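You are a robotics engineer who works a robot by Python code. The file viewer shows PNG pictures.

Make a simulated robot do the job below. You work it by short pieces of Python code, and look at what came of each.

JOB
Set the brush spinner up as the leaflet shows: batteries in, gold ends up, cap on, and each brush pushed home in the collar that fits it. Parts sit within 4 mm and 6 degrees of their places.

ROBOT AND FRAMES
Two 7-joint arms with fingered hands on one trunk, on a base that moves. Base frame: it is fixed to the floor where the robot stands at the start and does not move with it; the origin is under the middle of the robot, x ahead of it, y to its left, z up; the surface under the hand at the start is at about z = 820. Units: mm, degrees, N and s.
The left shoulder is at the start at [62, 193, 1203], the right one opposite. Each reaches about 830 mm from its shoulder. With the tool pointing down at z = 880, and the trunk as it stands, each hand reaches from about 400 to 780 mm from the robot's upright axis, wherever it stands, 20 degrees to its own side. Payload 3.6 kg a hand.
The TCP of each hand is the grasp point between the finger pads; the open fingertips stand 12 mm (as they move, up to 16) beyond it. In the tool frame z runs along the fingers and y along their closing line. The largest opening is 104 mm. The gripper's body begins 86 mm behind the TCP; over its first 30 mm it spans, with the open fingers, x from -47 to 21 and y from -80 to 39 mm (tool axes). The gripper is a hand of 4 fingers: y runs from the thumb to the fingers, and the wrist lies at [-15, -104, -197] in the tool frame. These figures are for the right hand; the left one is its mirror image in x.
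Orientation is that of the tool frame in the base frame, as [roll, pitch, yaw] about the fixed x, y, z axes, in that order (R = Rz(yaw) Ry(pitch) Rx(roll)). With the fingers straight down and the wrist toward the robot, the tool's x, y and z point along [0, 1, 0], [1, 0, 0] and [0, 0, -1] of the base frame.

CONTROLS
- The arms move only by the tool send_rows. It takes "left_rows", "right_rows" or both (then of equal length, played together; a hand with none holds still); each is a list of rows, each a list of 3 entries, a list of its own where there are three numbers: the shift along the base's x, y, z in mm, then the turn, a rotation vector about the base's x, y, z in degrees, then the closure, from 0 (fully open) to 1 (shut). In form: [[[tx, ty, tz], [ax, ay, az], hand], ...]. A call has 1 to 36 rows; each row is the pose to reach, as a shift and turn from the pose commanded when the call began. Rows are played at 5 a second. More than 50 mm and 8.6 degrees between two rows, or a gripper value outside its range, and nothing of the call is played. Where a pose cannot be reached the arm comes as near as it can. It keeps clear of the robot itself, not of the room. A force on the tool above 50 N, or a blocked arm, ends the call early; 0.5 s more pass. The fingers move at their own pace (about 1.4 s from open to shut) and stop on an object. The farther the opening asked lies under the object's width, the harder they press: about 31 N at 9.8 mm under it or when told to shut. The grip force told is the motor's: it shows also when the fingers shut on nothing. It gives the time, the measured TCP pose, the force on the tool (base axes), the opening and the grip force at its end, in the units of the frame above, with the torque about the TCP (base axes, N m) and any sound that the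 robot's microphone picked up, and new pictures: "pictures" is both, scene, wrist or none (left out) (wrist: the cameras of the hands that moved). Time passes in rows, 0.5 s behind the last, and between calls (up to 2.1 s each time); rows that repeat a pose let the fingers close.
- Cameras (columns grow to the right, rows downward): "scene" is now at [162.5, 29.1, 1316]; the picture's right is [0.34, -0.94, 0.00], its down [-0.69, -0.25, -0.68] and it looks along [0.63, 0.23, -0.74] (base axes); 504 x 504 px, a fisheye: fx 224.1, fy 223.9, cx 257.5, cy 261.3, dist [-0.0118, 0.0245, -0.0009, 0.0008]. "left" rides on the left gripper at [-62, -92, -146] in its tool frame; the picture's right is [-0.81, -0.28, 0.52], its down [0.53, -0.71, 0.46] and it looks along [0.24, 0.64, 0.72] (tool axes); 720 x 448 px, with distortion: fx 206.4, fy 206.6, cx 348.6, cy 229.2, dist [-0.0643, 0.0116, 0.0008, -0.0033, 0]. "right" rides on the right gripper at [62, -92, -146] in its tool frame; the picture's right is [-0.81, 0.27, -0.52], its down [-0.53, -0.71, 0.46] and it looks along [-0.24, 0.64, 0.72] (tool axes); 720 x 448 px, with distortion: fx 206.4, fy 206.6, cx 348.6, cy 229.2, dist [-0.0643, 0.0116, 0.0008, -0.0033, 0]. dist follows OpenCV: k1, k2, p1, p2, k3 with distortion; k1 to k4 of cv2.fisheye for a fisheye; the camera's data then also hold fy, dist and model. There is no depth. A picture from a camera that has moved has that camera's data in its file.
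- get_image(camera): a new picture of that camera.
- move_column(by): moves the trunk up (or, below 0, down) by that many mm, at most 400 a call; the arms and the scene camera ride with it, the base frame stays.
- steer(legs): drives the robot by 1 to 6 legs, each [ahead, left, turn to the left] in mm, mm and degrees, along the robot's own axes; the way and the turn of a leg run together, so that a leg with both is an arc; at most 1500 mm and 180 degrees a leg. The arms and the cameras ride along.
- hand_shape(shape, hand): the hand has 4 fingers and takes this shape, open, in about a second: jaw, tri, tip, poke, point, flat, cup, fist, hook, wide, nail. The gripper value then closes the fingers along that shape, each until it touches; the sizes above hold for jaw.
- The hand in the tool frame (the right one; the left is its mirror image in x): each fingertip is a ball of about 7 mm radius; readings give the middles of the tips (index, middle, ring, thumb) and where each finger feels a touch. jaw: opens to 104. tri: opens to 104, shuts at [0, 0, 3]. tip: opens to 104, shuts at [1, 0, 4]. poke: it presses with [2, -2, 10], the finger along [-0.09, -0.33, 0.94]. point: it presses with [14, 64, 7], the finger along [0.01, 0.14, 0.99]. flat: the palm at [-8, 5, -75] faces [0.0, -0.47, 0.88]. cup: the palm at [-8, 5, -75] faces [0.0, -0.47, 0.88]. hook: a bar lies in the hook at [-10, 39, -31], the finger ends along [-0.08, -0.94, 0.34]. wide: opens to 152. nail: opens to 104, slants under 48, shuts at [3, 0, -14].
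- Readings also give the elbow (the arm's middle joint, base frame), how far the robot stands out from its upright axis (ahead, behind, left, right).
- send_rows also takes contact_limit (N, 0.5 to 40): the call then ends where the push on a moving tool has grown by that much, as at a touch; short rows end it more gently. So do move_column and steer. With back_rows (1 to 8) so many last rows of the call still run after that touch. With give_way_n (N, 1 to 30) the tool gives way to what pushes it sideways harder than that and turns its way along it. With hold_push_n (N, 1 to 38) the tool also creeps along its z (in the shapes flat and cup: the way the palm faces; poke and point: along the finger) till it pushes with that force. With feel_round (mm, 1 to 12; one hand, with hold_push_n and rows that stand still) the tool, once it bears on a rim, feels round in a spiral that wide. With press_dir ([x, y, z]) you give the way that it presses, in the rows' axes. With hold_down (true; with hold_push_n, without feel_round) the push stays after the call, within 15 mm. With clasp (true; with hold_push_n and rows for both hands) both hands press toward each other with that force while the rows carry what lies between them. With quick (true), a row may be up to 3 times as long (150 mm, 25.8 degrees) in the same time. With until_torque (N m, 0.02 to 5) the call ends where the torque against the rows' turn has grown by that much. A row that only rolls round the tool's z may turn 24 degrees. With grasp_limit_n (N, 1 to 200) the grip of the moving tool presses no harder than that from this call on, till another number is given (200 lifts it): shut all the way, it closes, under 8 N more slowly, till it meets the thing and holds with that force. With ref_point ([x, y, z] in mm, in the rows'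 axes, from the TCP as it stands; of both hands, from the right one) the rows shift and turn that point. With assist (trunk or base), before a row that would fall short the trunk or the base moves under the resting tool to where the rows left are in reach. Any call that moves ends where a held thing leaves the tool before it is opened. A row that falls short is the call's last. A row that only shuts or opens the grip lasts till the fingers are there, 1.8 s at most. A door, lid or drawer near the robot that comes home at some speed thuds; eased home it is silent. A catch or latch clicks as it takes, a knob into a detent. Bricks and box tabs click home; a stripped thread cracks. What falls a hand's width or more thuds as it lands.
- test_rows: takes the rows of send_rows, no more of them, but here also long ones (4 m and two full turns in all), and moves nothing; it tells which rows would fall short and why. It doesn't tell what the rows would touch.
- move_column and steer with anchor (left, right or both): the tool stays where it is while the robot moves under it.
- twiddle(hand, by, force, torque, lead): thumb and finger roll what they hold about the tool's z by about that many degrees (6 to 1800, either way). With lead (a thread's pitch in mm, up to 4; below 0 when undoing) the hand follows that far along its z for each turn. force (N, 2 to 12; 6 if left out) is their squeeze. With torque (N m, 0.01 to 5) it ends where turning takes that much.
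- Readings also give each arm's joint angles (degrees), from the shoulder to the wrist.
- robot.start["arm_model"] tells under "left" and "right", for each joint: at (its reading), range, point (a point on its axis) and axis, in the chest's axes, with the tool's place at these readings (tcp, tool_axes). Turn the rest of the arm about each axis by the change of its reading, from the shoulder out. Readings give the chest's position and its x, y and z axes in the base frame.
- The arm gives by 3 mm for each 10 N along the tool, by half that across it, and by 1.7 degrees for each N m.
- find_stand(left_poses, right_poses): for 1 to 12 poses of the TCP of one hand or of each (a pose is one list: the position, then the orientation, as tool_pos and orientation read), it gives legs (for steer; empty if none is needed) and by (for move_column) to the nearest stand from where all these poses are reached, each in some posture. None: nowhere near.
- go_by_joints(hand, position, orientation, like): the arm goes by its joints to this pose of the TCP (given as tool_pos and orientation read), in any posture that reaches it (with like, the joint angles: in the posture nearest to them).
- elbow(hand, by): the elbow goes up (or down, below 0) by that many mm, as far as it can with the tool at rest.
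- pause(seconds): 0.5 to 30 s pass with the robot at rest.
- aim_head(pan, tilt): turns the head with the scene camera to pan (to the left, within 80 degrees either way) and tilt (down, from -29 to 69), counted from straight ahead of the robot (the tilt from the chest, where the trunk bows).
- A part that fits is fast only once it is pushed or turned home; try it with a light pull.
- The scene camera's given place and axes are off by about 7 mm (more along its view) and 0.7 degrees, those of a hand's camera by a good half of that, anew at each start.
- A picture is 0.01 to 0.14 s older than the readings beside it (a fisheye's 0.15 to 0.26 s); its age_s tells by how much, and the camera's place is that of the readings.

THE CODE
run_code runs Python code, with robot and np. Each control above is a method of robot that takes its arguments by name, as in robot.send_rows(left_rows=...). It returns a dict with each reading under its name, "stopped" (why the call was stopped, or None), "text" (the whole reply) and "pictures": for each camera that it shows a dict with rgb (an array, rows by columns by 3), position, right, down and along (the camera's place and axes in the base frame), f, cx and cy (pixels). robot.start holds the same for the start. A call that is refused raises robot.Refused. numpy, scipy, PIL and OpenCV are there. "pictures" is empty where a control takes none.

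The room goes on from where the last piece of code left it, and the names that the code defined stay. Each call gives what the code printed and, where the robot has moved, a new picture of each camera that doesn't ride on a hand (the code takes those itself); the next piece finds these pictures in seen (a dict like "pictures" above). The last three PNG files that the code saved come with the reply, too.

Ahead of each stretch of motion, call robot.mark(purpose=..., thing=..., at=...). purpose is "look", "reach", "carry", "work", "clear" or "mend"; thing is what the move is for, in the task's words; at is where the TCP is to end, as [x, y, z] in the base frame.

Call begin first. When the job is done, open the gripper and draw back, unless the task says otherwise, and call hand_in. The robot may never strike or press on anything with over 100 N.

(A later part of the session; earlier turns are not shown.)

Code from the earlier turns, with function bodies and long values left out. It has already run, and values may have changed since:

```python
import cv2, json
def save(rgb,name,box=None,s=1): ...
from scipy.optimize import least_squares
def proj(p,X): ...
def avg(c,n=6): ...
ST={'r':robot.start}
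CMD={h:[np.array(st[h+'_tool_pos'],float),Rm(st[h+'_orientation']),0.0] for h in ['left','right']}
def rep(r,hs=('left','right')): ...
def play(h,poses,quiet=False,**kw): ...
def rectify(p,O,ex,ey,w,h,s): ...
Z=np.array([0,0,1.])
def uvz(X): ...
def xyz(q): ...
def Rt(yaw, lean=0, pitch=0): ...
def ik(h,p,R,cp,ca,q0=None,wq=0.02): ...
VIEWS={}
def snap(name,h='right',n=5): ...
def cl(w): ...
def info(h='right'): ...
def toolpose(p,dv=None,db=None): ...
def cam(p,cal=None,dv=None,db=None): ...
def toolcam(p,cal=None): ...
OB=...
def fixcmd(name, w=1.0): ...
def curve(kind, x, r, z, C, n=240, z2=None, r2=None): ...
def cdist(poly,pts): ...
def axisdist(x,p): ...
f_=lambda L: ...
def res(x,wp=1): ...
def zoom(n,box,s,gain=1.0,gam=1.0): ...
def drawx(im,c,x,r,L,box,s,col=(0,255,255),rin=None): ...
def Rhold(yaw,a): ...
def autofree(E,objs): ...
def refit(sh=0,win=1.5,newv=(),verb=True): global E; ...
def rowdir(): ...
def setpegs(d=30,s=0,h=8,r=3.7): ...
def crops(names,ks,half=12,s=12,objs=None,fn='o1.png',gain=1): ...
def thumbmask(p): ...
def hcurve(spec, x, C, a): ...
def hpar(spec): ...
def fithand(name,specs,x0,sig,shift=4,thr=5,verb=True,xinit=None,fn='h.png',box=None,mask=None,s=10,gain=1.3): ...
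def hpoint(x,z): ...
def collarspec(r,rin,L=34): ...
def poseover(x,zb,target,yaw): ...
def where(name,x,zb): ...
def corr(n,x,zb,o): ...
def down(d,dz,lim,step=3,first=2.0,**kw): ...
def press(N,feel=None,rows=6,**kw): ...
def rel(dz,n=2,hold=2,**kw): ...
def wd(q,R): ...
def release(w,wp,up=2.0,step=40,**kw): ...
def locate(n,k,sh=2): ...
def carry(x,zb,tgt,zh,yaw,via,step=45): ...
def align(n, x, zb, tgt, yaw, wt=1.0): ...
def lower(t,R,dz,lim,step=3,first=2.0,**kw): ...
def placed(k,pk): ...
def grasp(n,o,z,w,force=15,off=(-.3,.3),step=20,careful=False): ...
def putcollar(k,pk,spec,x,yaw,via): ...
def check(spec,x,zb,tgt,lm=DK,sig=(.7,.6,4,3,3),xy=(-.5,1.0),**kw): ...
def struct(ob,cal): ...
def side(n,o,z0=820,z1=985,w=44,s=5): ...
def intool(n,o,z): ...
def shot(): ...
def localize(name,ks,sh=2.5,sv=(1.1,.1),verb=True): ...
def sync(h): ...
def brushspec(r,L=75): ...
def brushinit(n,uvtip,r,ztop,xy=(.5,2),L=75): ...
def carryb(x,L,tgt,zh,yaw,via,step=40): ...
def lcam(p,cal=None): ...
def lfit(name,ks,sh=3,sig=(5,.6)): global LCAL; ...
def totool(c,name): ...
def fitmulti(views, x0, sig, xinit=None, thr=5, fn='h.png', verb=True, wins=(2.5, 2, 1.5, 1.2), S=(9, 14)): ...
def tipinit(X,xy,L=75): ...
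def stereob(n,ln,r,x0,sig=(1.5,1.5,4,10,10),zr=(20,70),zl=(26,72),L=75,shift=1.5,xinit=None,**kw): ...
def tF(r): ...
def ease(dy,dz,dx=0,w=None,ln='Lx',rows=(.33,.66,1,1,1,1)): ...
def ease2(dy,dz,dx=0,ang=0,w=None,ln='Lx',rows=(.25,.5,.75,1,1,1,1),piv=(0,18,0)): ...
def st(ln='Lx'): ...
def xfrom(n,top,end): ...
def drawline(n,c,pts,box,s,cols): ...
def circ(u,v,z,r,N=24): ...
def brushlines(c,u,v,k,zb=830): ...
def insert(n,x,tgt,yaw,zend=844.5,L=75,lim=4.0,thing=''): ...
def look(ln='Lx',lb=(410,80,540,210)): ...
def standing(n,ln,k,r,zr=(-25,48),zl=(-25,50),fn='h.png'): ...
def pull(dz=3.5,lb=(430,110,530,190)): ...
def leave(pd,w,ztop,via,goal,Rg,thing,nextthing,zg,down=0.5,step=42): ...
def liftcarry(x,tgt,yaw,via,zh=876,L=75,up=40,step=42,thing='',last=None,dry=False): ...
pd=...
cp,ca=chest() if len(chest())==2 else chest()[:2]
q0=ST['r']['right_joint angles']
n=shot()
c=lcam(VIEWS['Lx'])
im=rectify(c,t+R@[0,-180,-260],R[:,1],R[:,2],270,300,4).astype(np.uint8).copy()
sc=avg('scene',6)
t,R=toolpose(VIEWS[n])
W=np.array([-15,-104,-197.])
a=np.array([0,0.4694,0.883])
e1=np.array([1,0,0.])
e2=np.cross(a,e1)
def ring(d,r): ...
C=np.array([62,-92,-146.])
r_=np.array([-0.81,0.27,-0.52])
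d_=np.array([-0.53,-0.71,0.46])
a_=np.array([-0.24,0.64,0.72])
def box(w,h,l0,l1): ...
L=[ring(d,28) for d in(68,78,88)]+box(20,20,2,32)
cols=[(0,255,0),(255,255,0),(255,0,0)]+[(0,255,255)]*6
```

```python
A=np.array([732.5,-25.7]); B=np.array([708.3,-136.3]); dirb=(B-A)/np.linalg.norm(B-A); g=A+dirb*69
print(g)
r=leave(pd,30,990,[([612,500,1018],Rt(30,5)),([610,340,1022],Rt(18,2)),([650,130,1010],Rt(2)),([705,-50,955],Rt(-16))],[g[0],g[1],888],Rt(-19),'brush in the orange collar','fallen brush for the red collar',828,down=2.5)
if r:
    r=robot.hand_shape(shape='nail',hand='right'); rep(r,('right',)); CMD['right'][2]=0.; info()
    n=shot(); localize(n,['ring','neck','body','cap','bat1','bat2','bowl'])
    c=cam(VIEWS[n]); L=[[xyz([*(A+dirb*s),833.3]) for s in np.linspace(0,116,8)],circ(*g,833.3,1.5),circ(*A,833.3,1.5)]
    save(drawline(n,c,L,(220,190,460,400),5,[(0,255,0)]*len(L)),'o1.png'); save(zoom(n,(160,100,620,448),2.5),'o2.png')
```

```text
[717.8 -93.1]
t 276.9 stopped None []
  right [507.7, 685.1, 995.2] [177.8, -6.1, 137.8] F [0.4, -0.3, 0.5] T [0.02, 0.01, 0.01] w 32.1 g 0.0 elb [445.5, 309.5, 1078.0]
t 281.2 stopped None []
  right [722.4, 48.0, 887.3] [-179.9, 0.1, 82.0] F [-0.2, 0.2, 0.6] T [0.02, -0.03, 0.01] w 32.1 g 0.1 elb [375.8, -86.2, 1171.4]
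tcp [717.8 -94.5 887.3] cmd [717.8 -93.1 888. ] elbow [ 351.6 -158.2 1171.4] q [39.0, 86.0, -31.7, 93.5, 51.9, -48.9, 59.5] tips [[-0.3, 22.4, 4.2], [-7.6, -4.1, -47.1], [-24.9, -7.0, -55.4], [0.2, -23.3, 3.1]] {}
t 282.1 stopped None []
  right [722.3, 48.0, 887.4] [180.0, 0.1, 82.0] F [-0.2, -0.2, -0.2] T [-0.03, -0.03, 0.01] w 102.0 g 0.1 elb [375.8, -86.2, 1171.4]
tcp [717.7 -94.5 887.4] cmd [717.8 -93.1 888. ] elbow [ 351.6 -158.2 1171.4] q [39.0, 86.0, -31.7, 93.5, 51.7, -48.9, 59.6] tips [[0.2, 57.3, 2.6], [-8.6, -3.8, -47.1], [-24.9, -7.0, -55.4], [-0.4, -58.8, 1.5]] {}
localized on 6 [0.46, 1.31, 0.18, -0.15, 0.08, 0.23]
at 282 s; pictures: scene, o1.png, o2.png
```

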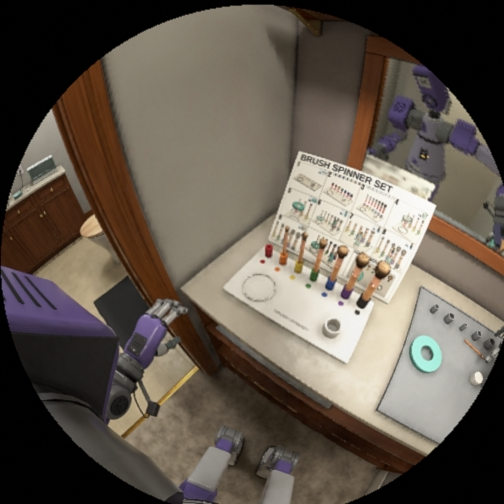

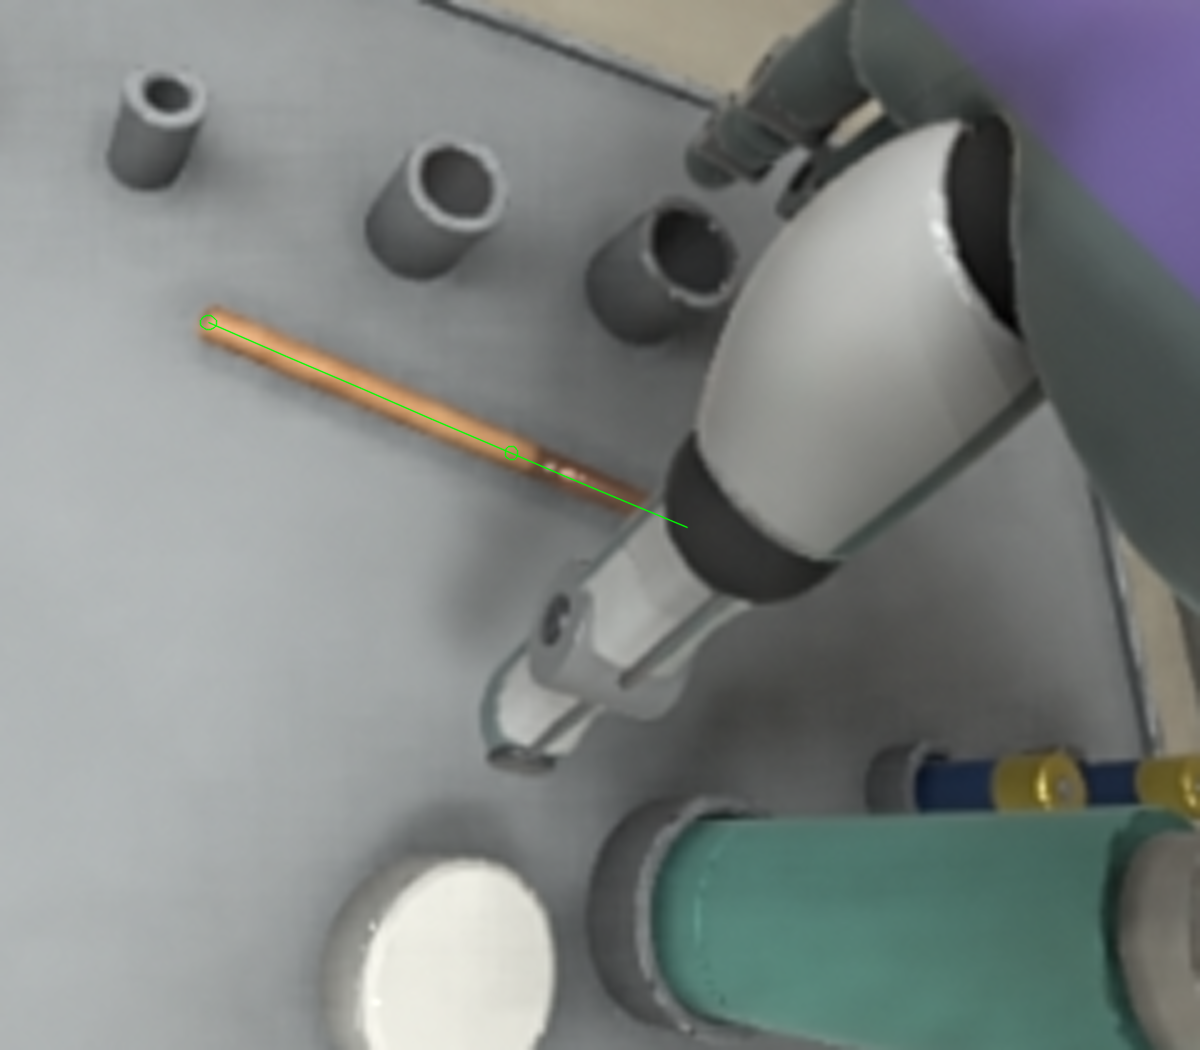

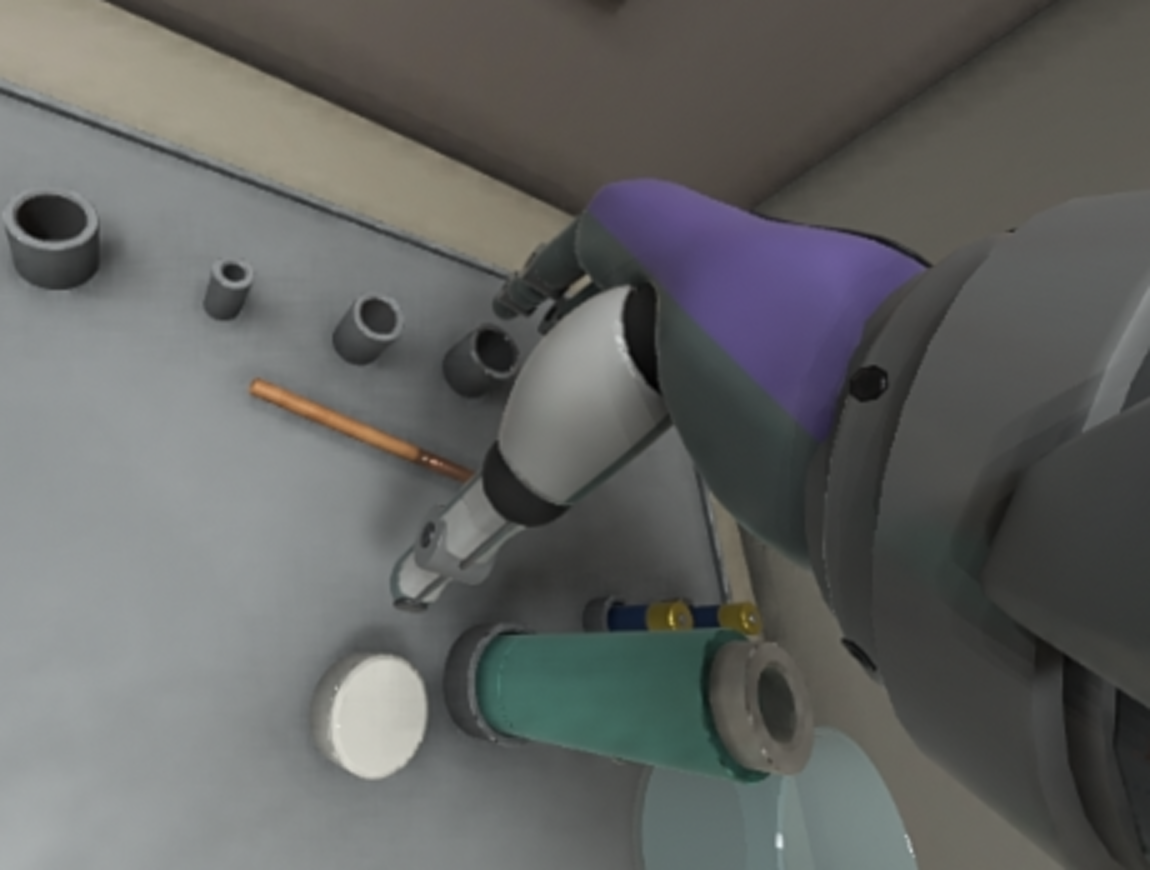

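```python
fixcmd(n); R=CMD['right'][1]; p0=CMD['right'][0]; t=xyz([g[0]+.4,g[1],852])-R@[1.5,0,0]
ps=[(p0+(t-p0)*s,R,cl(w)) for s,w in zip([.02,.08,.18,.35,.6,.85,1,1],[88,72,56,42,28,17,17,17])]
r=play('right',ps); info()
n=shot(); localize(n,['ring','neck','body','cap','bat1','bat2'])
c=cam(VIEWS[n]); L=[[xyz([*(A+dirb*s),833.3]) for s in np.linspace(0,116,8)],circ(*g,833.3,1.5),circ(*A,833.3,1.5)]
save(drawline(n,c,L,(270,190,430,330),8,[(0,255,0)]*len(L)),'o1.png'); save(zoom(n,(160,100,660,448),2.5),'o2.png')
t_,R_=toolpose(VIEWS[n]); ct=toolcam(VIEWS[n])
def gridview(ct,x=2,y0=-50,y1=70,z0=-80,z1=30,s=9,gain=1.3):
    im=np.clip(rectify(ct,np.array([x,y0,z0]),np.array([0,1.,0]),np.array([0,0,1.]),y1-y0,z1-z0,s)*gain,0,255).astype(np.uint8).copy()
    for y in range(y0,y1,10): cv2.line(im,(int((y-y0)*s),0),(int((y-y0)*s),im.shape[0]),(0,255,255) if y else (255,0,0),1); cv2.putText(im,str(y),(int((y-y0)*s)+2,im.shape[0]-5),0,.45,(0,0,255),1)
    for z in range(z0,z1,10): cv2.line(im,(0,int((z-z0)*s)),(im.shape[1],int((z-z0)*s)),(0,255,255) if z else (255,0,0),1); cv2.putText(im,str(z),(2,int((z-z0)*s)-2),0,.45,(0,0,255),1)
    return im
save(gridview(ct),'o3.png')
print('spinner top in tool',intool(n,OB['neck'],953.6))
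```

```text
offset [-0.1 -1.2  0.2] [-0.28, 0.15, -0.04]
t 285.2 stopped None []
  right [721.9, 48.8, 851.7] [180.0, 0.1, 82.0] F [0.0, 0.3, 0.4] T [-0.01, -0.02, -0.02] w 20.2 g 1.6 elb [376.9, -79.9, 1148.5]
tcp [717.5 -93.6 851.7] cmd [717.7 -94.5 852. ] elbow [ 353.9 -152.2 1148.5] q [38.0, 81.4, -32.6, 90.4, 47.2, -47.1, 60.3] tips [[2.9, 15.0, -14.1], [-9.1, -2.5, -48.7], [-24.2, -7.9, -56.4], [3.1, -18.9, -15.1]] {}
localized on 3 [0.92, 0.42, 0.48, -0.0, 0.04, 0.1]
spinner top in tool [ -70.2  -68.6 -100.6]
at 285 s; pictures: scene, o1.png, o2.png, o3.png
```

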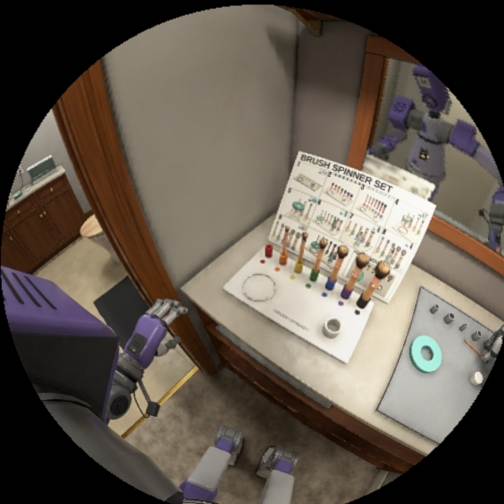

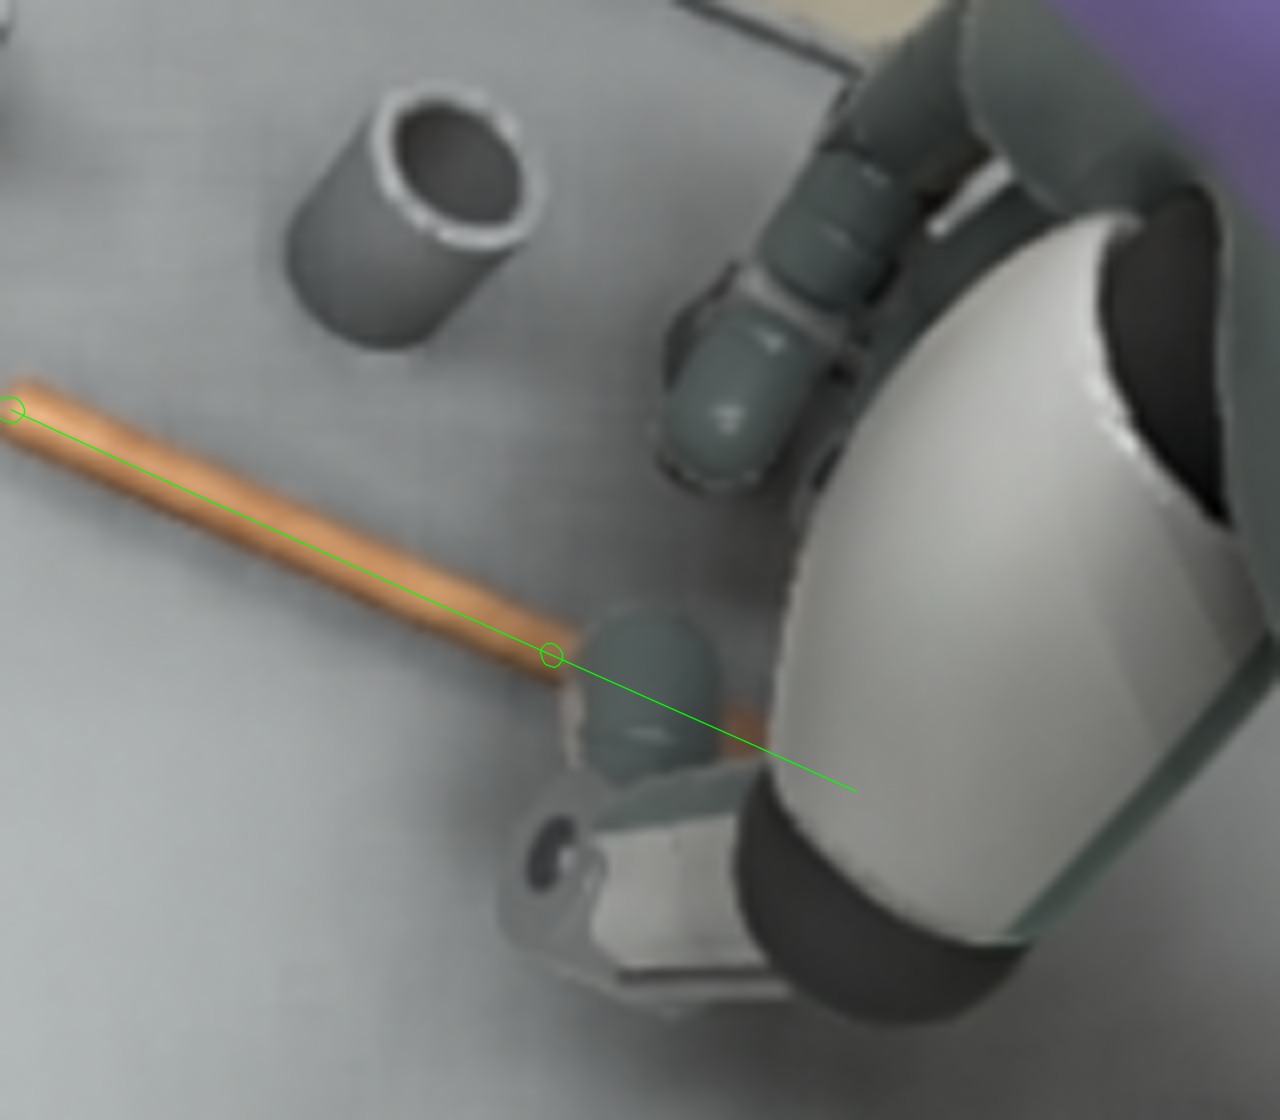

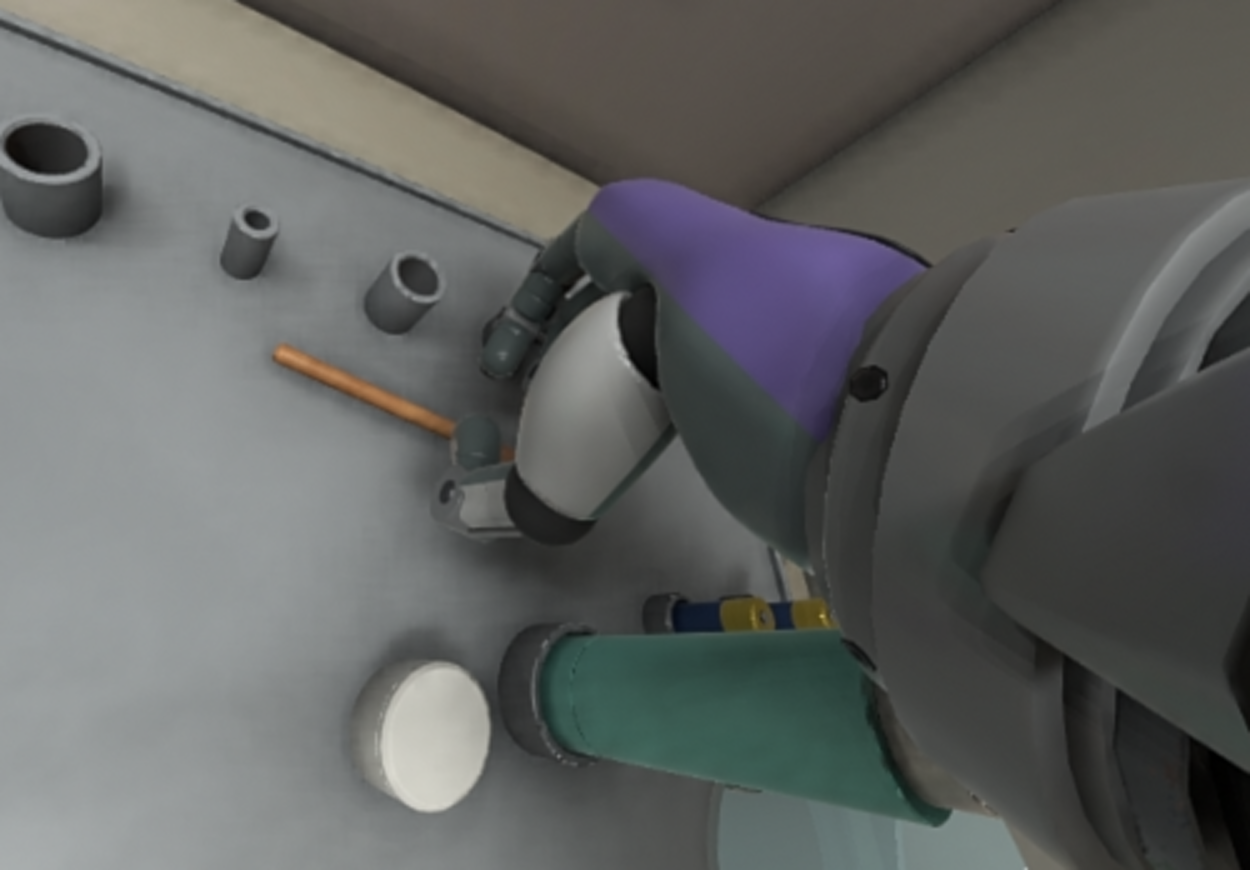

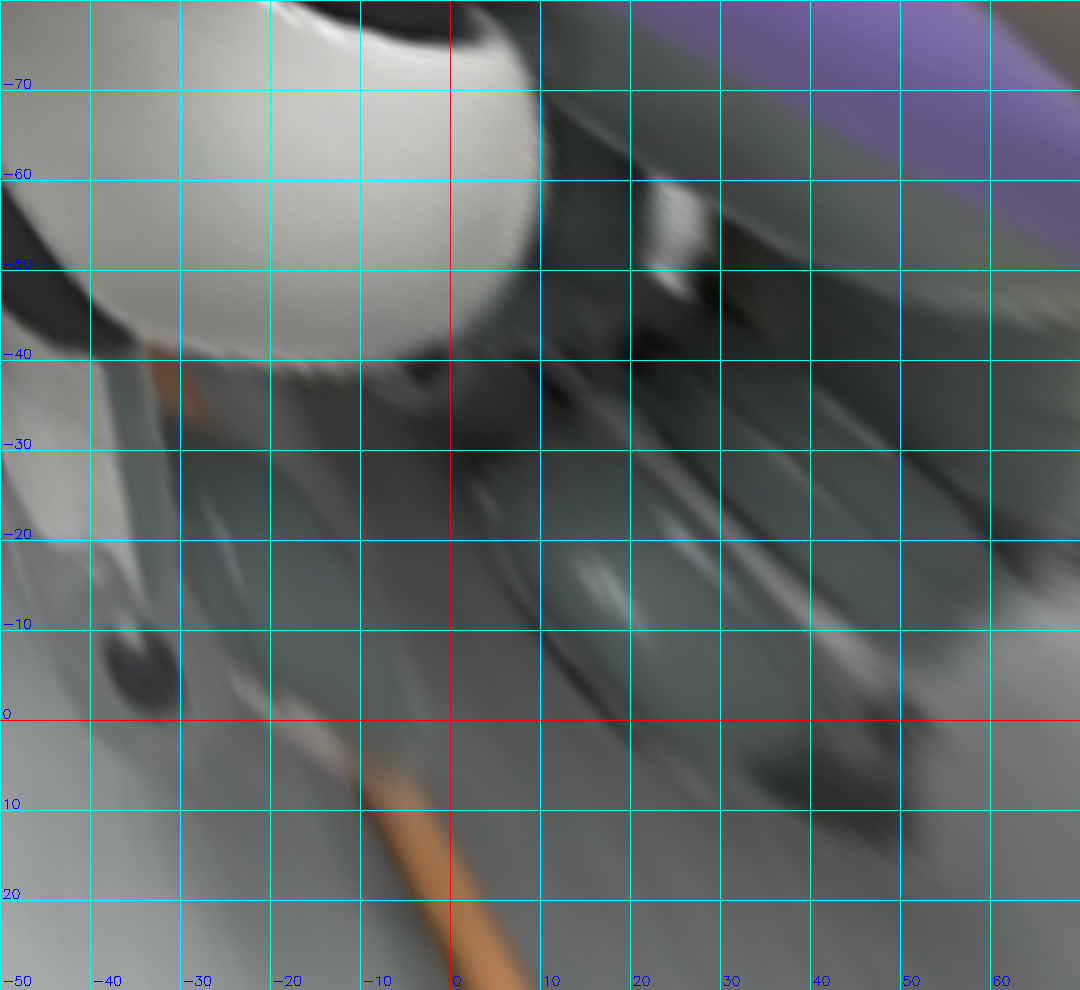

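```python
fixcmd(n); gi=intool(n,dict(u=g[0]+.8,v=g[1]),833.3); print(gi)
p0,R,c_=CMD['right']; t=p0+R[:,1]*(gi[1]+1.3); t[2]=p0[2]
zs=np.r_[849,845,841,837,833,830,827.5,825,823,821,819]
r=play('right',[(np.r_[t[:2],z],R,c_) for z in zs],contact_limit=3); info()
n=shot(); localize(n,['ring','neck','body','cap','bat1','bat2'])
c=cam(VIEWS[n]); L=[[xyz([*(A+dirb*s),833.3]) for s in np.linspace(0,116,8)],circ(*g,833.3,1.5),circ(*A,833.3,1.5)]
save(drawline(n,c,L,(270,190,430,330),8,[(0,255,0)]*len(L)),'o1.png'); save(zoom(n,(160,100,660,448),2.5),'o2.png')
print(intool(n,dict(u=g[0]+.8,v=g[1]),833.3))
```

```text
offset [0.9 1.4 0.6] [0.12, 0.0, -0.13]
[ 0.1  0.  19.4]
t 288.0 stopped stopped in row 11 (right hand): the force on the tool changed by as much as was asked; the commanded pose now lies on the row's line, as far along as the tool got []
  right [723.5, 49.3, 820.9] [180.0, 0.3, 82.4] F [-0.3, 1.8, 0.6] T [-0.03, 0.0, 0.05] w 16.8 g 0.1 elb [380.5, -72.1, 1125.8]
tcp [719.1 -93.4 820.9] cmd [719.1 -93.4 820.9] elbow [ 359.  -145.3 1125.8] q [37.7, 77.0, -33.3, 86.7, 43.6, -45.3, 60.0] tips [[2.9, 15.0, -14.1], [-8.1, -4.1, -47.1], [-25.3, -7.1, -55.7], [3.5, -15.8, -15.5]] {'right_touch': [[7.1, 12.2, -7.3], None, None, None]}
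localized on 3 [0.41, 1.23, -0.06, 0.0, 0.03, 0.06]
[ -1.7  -1.2 -11.4]
at 288 s; pictures: scene, o1.png, o2.png
```

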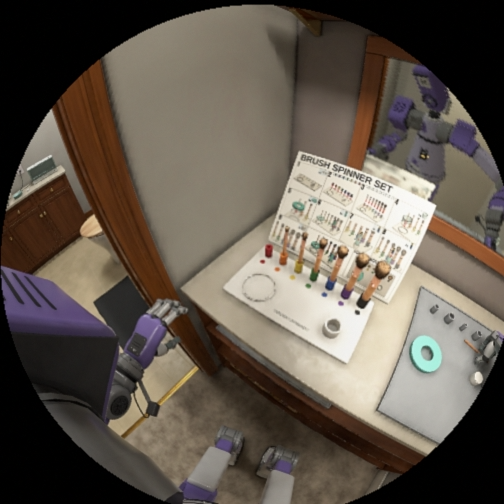

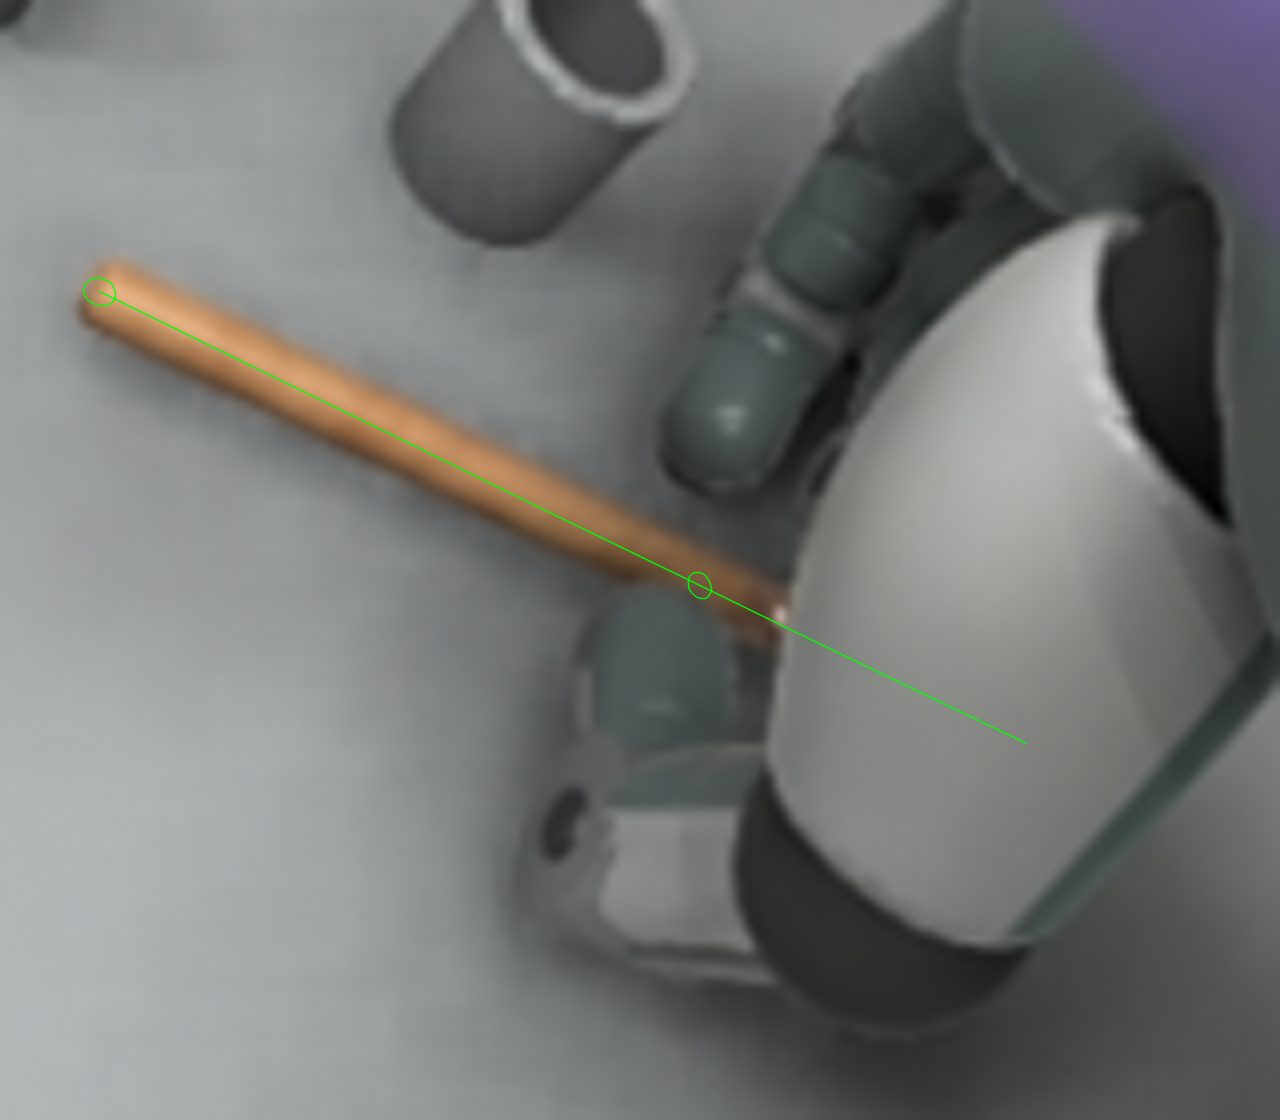

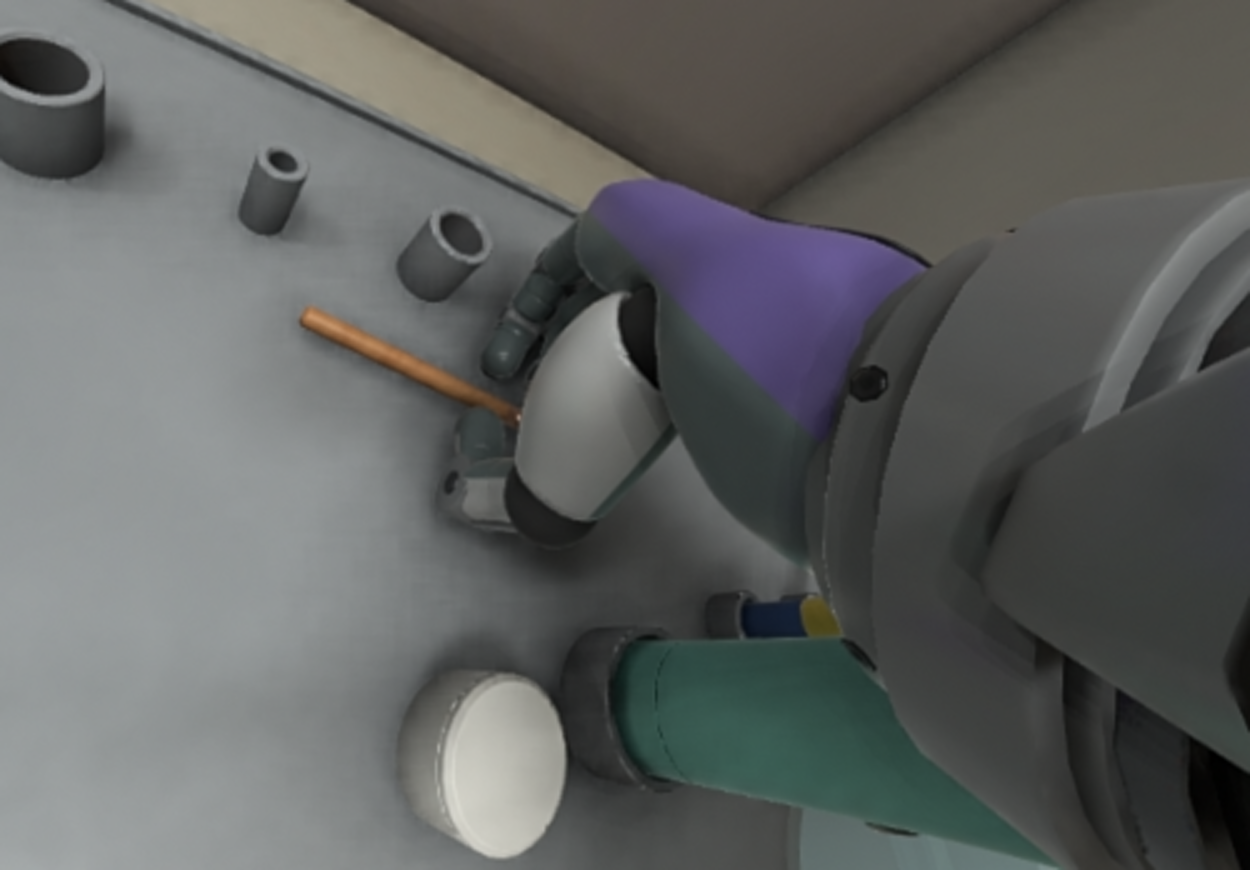

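```python
c_=CMD['right'][2]
r=robot.send_rows(right_rows=[[[0,0,0],[0,0,0],c_]]*4+[[[0,0,0],[0,0,0],1.0]]*5,hold_push_n=3,press_dir=[0,0,-1],grasp_limit_n=5); rep(r,('right',)); sync('right'); CMD['right'][2]=1.0; info(); print(r.get('right_mean force'))
n=shot(); localize(n,['ring','neck','body','cap','bat1','bat2'])
c=cam(VIEWS[n]); L=[[xyz([*(A+dirb*s),833.3]) for s in np.linspace(0,116,8)],circ(*g,833.3,1.5),circ(*A,833.3,1.5)]
save(drawline(n,c,L,(270,190,430,330),8,[(0,255,0)]*len(L)),'o1.png')
```

```text
t 290.8 stopped None []
  right [724.5, 48.7, 820.1] [179.9, 0.2, 82.1] F [-0.2, -0.4, 3.2] T [0.03, -0.04, 0.02] w 3.4 g 5.0 elb [382.7, -74.4, 1126.3]
tcp [720.  -94.2 820.1] cmd [720.  -94.2 820.1] elbow [ 360.7 -147.9 1126.3] q [37.5, 77.1, -33.2, 86.5, 43.9, -45.0, 60.0] tips [[4.3, 7.3, -14.1], [-8.7, -2.7, -56.2], [-25.2, -6.8, -63.9], [2.6, -10.2, -16.1]] {'right_touch': [[4.2, 5.6, -9.0], None, None, [2.0, -4.6, -12.4]]}
[-0.01, 0.85, 2.61]
localized on 3 [-0.0, 0.63, 0.39, -0.01, 0.08, 0.12]
at 291 s; pictures: scene, o1.png
```

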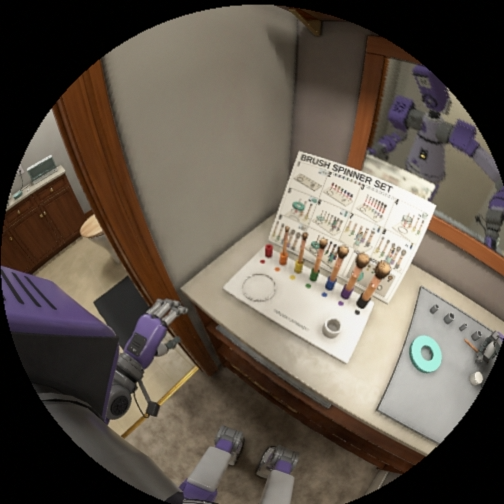

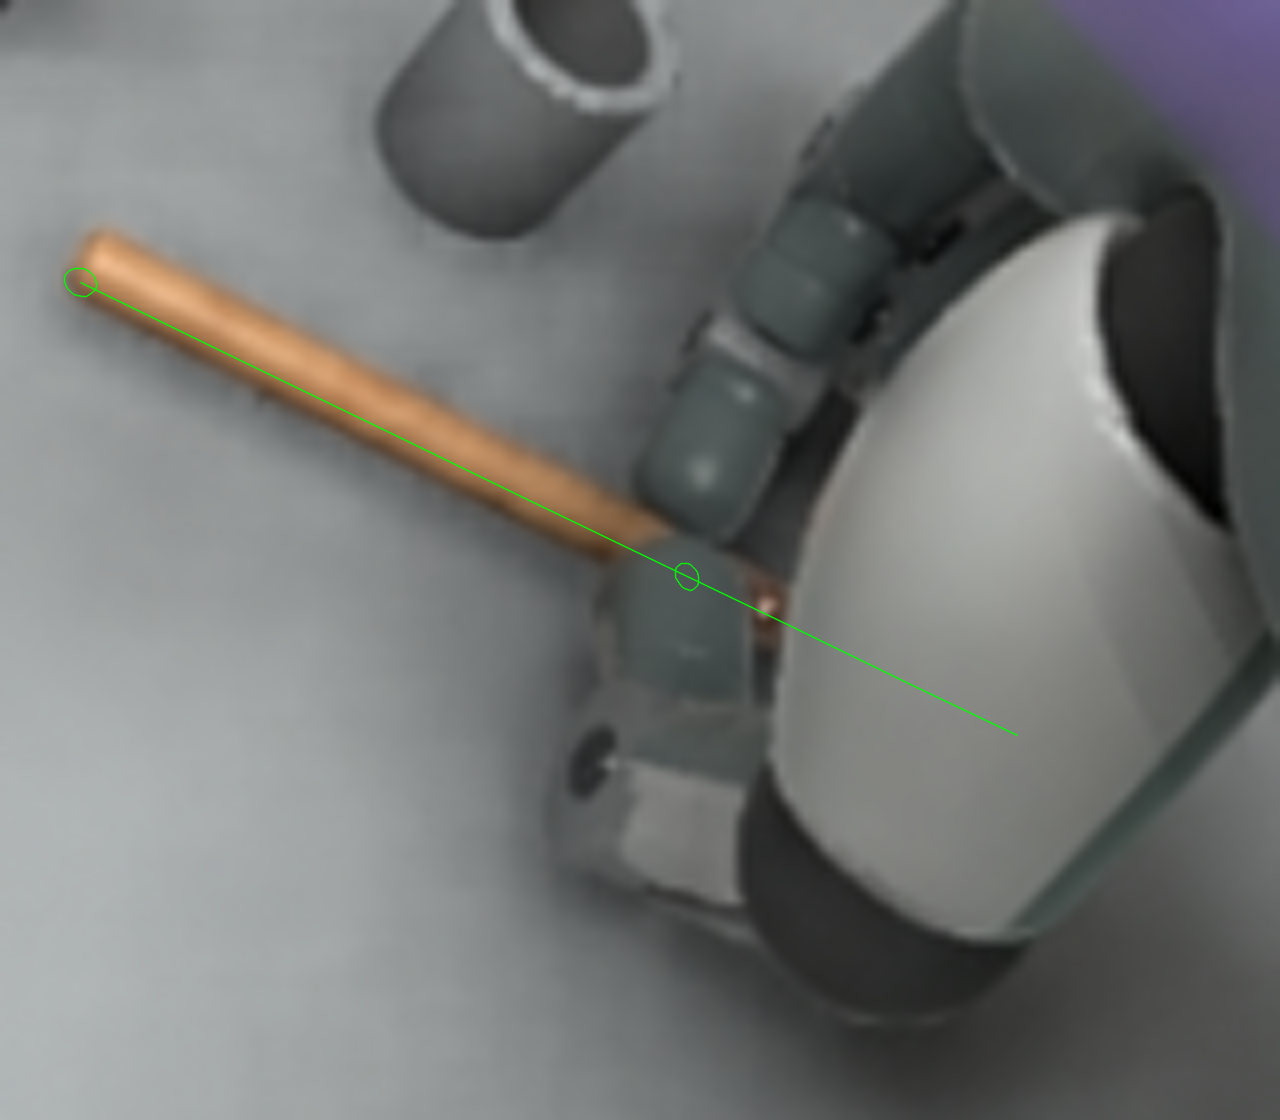

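```python
robot.mark(purpose='carry',thing='fallen brush to the red collar',at=xyz([620,628,918]).tolist())
p0,R,c_=CMD['right']
r=play('right',[(p0+Z*z,R,1.0) for z in (4,10,16)]); info()
n1=shot()
r=robot.pause(seconds=2); rep(r,('right',)); info()
n=shot()
save(np.hstack([zoom(n1,(270,200,390,300),7,1.2,.9),zoom(n,(270,200,390,300),7,1.2,.9)]),'o1.png')
```

```text
t 291.8 stopped None []
  right [723.0, 48.1, 834.8] [180.0, 0.2, 82.1] F [-0.1, -0.1, -0.4] T [-0.05, 0.01, 0.0] w 2.4 g 5.6 elb [378.7, -74.2, 1133.4]
tcp [718.4 -94.5 834.8] cmd [720.  -94.2 836.1] elbow [ 356.8 -147.  1133.4] q [37.5, 79.0, -32.7, 88.3, 45.4, -46.0, 60.0] tips [[3.2, 5.4, -14.3], [-8.7, -2.7, -56.2], [-25.0, -4.9, -63.8], [2.3, -9.7, -16.6]] {'right_touch': [[3.7, 1.4, -10.5], None, None, [4.1, -4.3, -10.9]]}
t 293.8 stopped None []
  right [723.1, 48.1, 834.7] [180.0, 0.2, 82.1] F [-0.2, 0.7, -0.3] T [0.01, 0.03, 0.01] w 1.6 g 4.5 elb [379.6, -75.9, 1134.6]
tcp [718.5 -94.5 834.7] cmd [720.  -94.2 836.1] elbow [ 357.4 -148.8 1134.6] q [37.5, 79.0, -32.7, 88.3, 45.4, -46.1, 60.0] tips [[4.7, 5.0, -13.0], [-8.7, -2.7, -56.2], [-25.0, -4.9, -63.8], [2.6, -11.0, -14.9]] {'right_touch': [[2.7, 0.7, -9.4], None, None, [2.5, -4.9, -11.5]]}
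at 294 s; pictures: scene, o1.png
```

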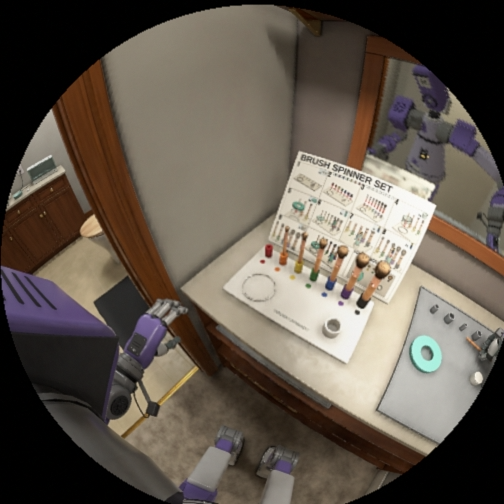

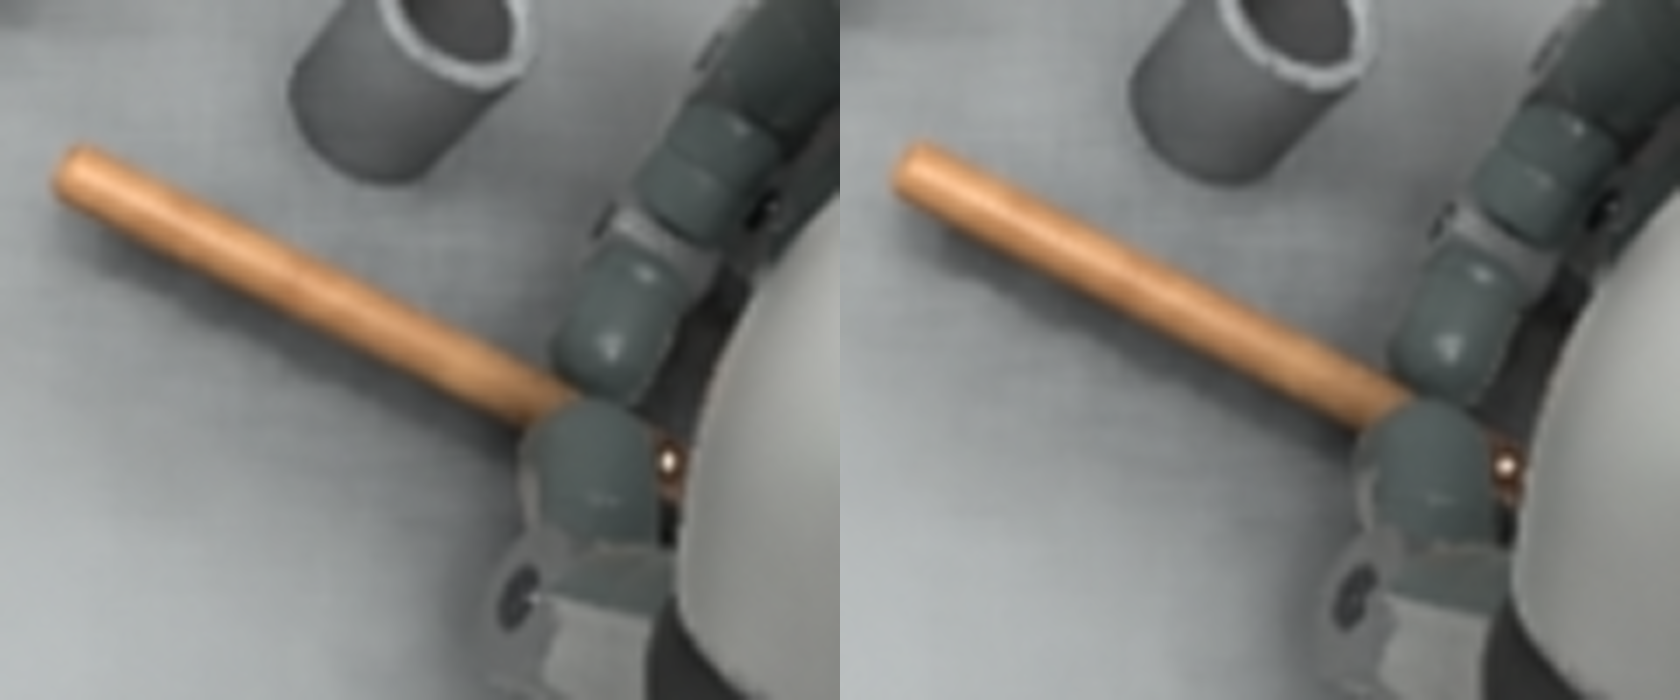

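```python
def rodline(n,x0=282,x1=338):
    im=VIEWS[n]['rgb']; s=im[...,0]-im[...,2]; P=[]
    for xx in range(x0,x1,2):
        yc=int(round(226+(xx-282)*.52)); ys=np.arange(yc-10,yc+11); w=np.clip(s[ys,xx]-18,0,None)
        P.append((xx,(w*ys).sum()/w.sum()))
    P=np.array(P); k=np.polyfit(P[:,0]-345,P[:,1],1); return k
print(rodline(n1),rodline(n),rodline('R%d'%(int(n1[1:])-1),290,338))
for m in ('R%d'%(int(n1[1:])-2),'R%d'%(int(n1[1:])-1),n1,n):
    ct=toolcam(VIEWS[m]); k=rodline(m,290,338)
    def yat(z): 
        f=lambda y:(lambda q:q[1]-np.polyval(k,q[0]-345))(proj(ct,np.array([3,y[0],z]))[0]); return least_squares(f,[0]).x[0]
    print(m,[(z,round(yat(z),2)) for z in(-13,-11,-9)])
save(np.hstack([zoom(n1,(330,230,385,285),15,1.3,.85),zoom(n,(330,230,385,285),15,1.3,.85)]),'o1.png')
```

```text
[  0.5 256. ] [  0.5 256.5] [  0.5 255. ]
R96 [(-13, np.float64(-2.74)), (-11, np.float64(-1.45)), (-9, np.float64(-0.15))]
R97 [(-13, np.float64(-2.09)), (-11, np.float64(-0.77)), (-9, np.float64(0.56))]
R98 [(-13, np.float64(-2.91)), (-11, np.float64(-1.61)), (-9, np.float64(-0.31))]
R99 [(-13, np.float64(-3.39)), (-11, np.float64(-2.09)), (-9, np.float64(-0.79))]
at 294 s; pictures: o1.png
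```

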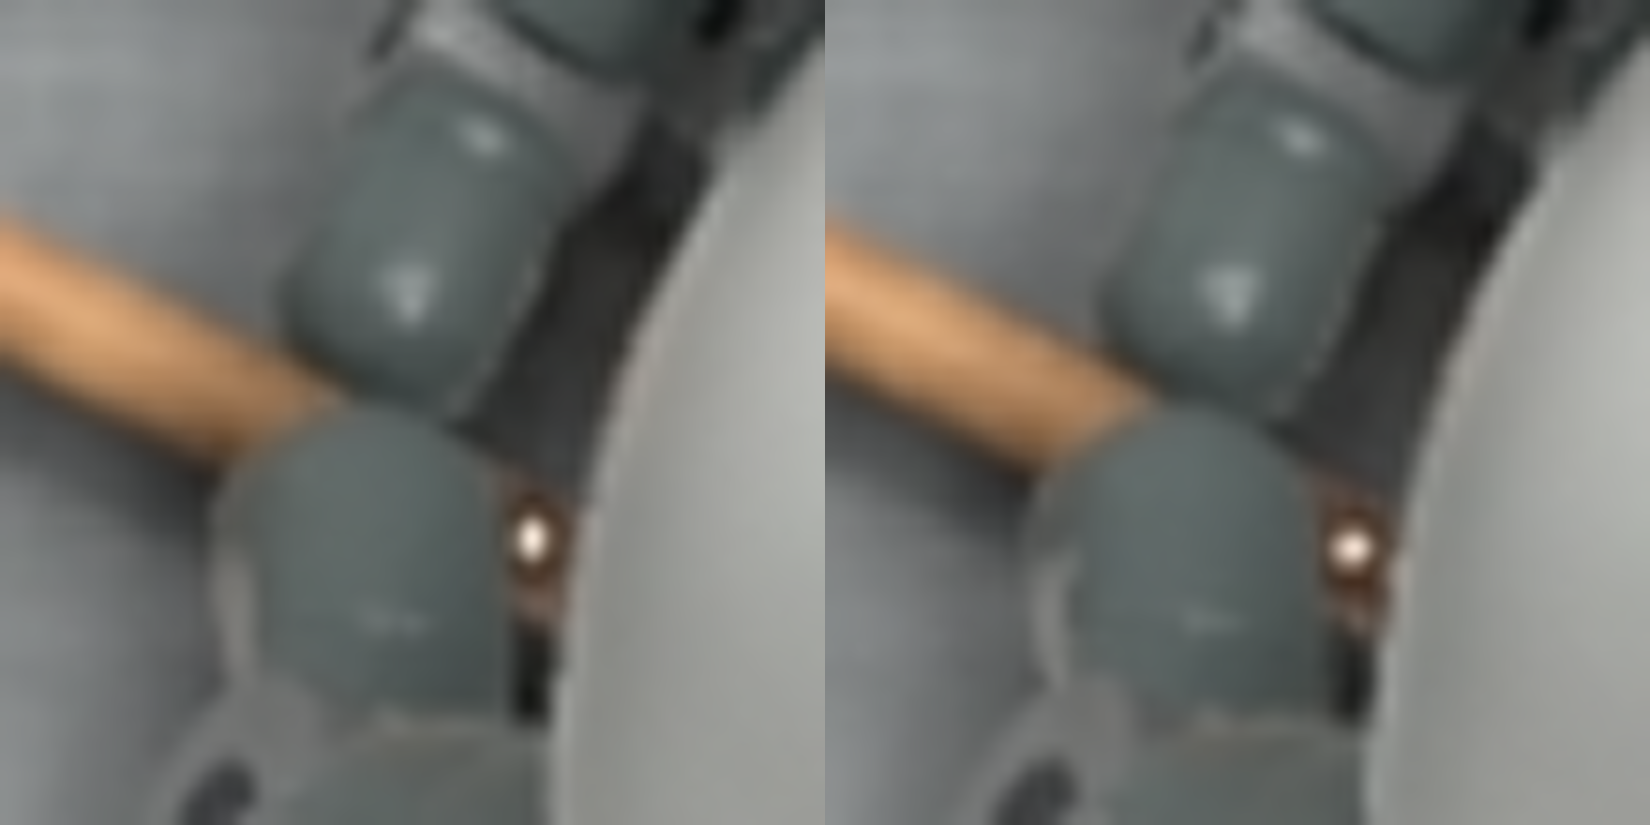

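```python
def rodz(m,y0=-1.9):
    ct=toolcam(VIEWS[m]); k=rodline(m,290,338)
    f=lambda z:(lambda q:q[1]-np.polyval(k,q[0]-345))(proj(ct,np.array([3,y0,z[0]]))[0]); return round(least_squares(f,[-11]).x[0],2),np.round(k,3).tolist()
print(rodz(n1),rodz(n))
for i in range(2):
    r=robot.pause(seconds=1.5); ST['r']=r; m=shot(); print(r['clock'],r['right_width'],r['right_gripper_force'],r['right_fingertips'][0],r['right_fingertips'][3],r.get('right_touch'),rodz(m))
save(np.hstack([zoom(n,(270,200,390,300),7,1.2,.9),zoom(m,(270,200,390,300),7,1.2,.9)]),'o1.png'); n=m
```

```text
(np.float64(-11.45), [0.495, 256.037]) (np.float64(-10.71), [0.506, 256.483])
295.3 1.6 5.4 [4.7, 5.0, -13.0] [2.6, -11.0, -14.9] [[3.4, 1.6, -9.4], None, None, [2.5, -4.8, -10.3]] (np.float64(-10.7), [0.506, 256.492])
296.8 1.6 4.8 [4.7, 5.0, -13.0] [2.6, -11.0, -14.9] [[2.7, 1.5, -10.5], None, None, [2.7, -5.3, -10.9]] (np.float64(-10.73), [0.506, 256.471])
at 297 s; pictures: scene, o1.png
```

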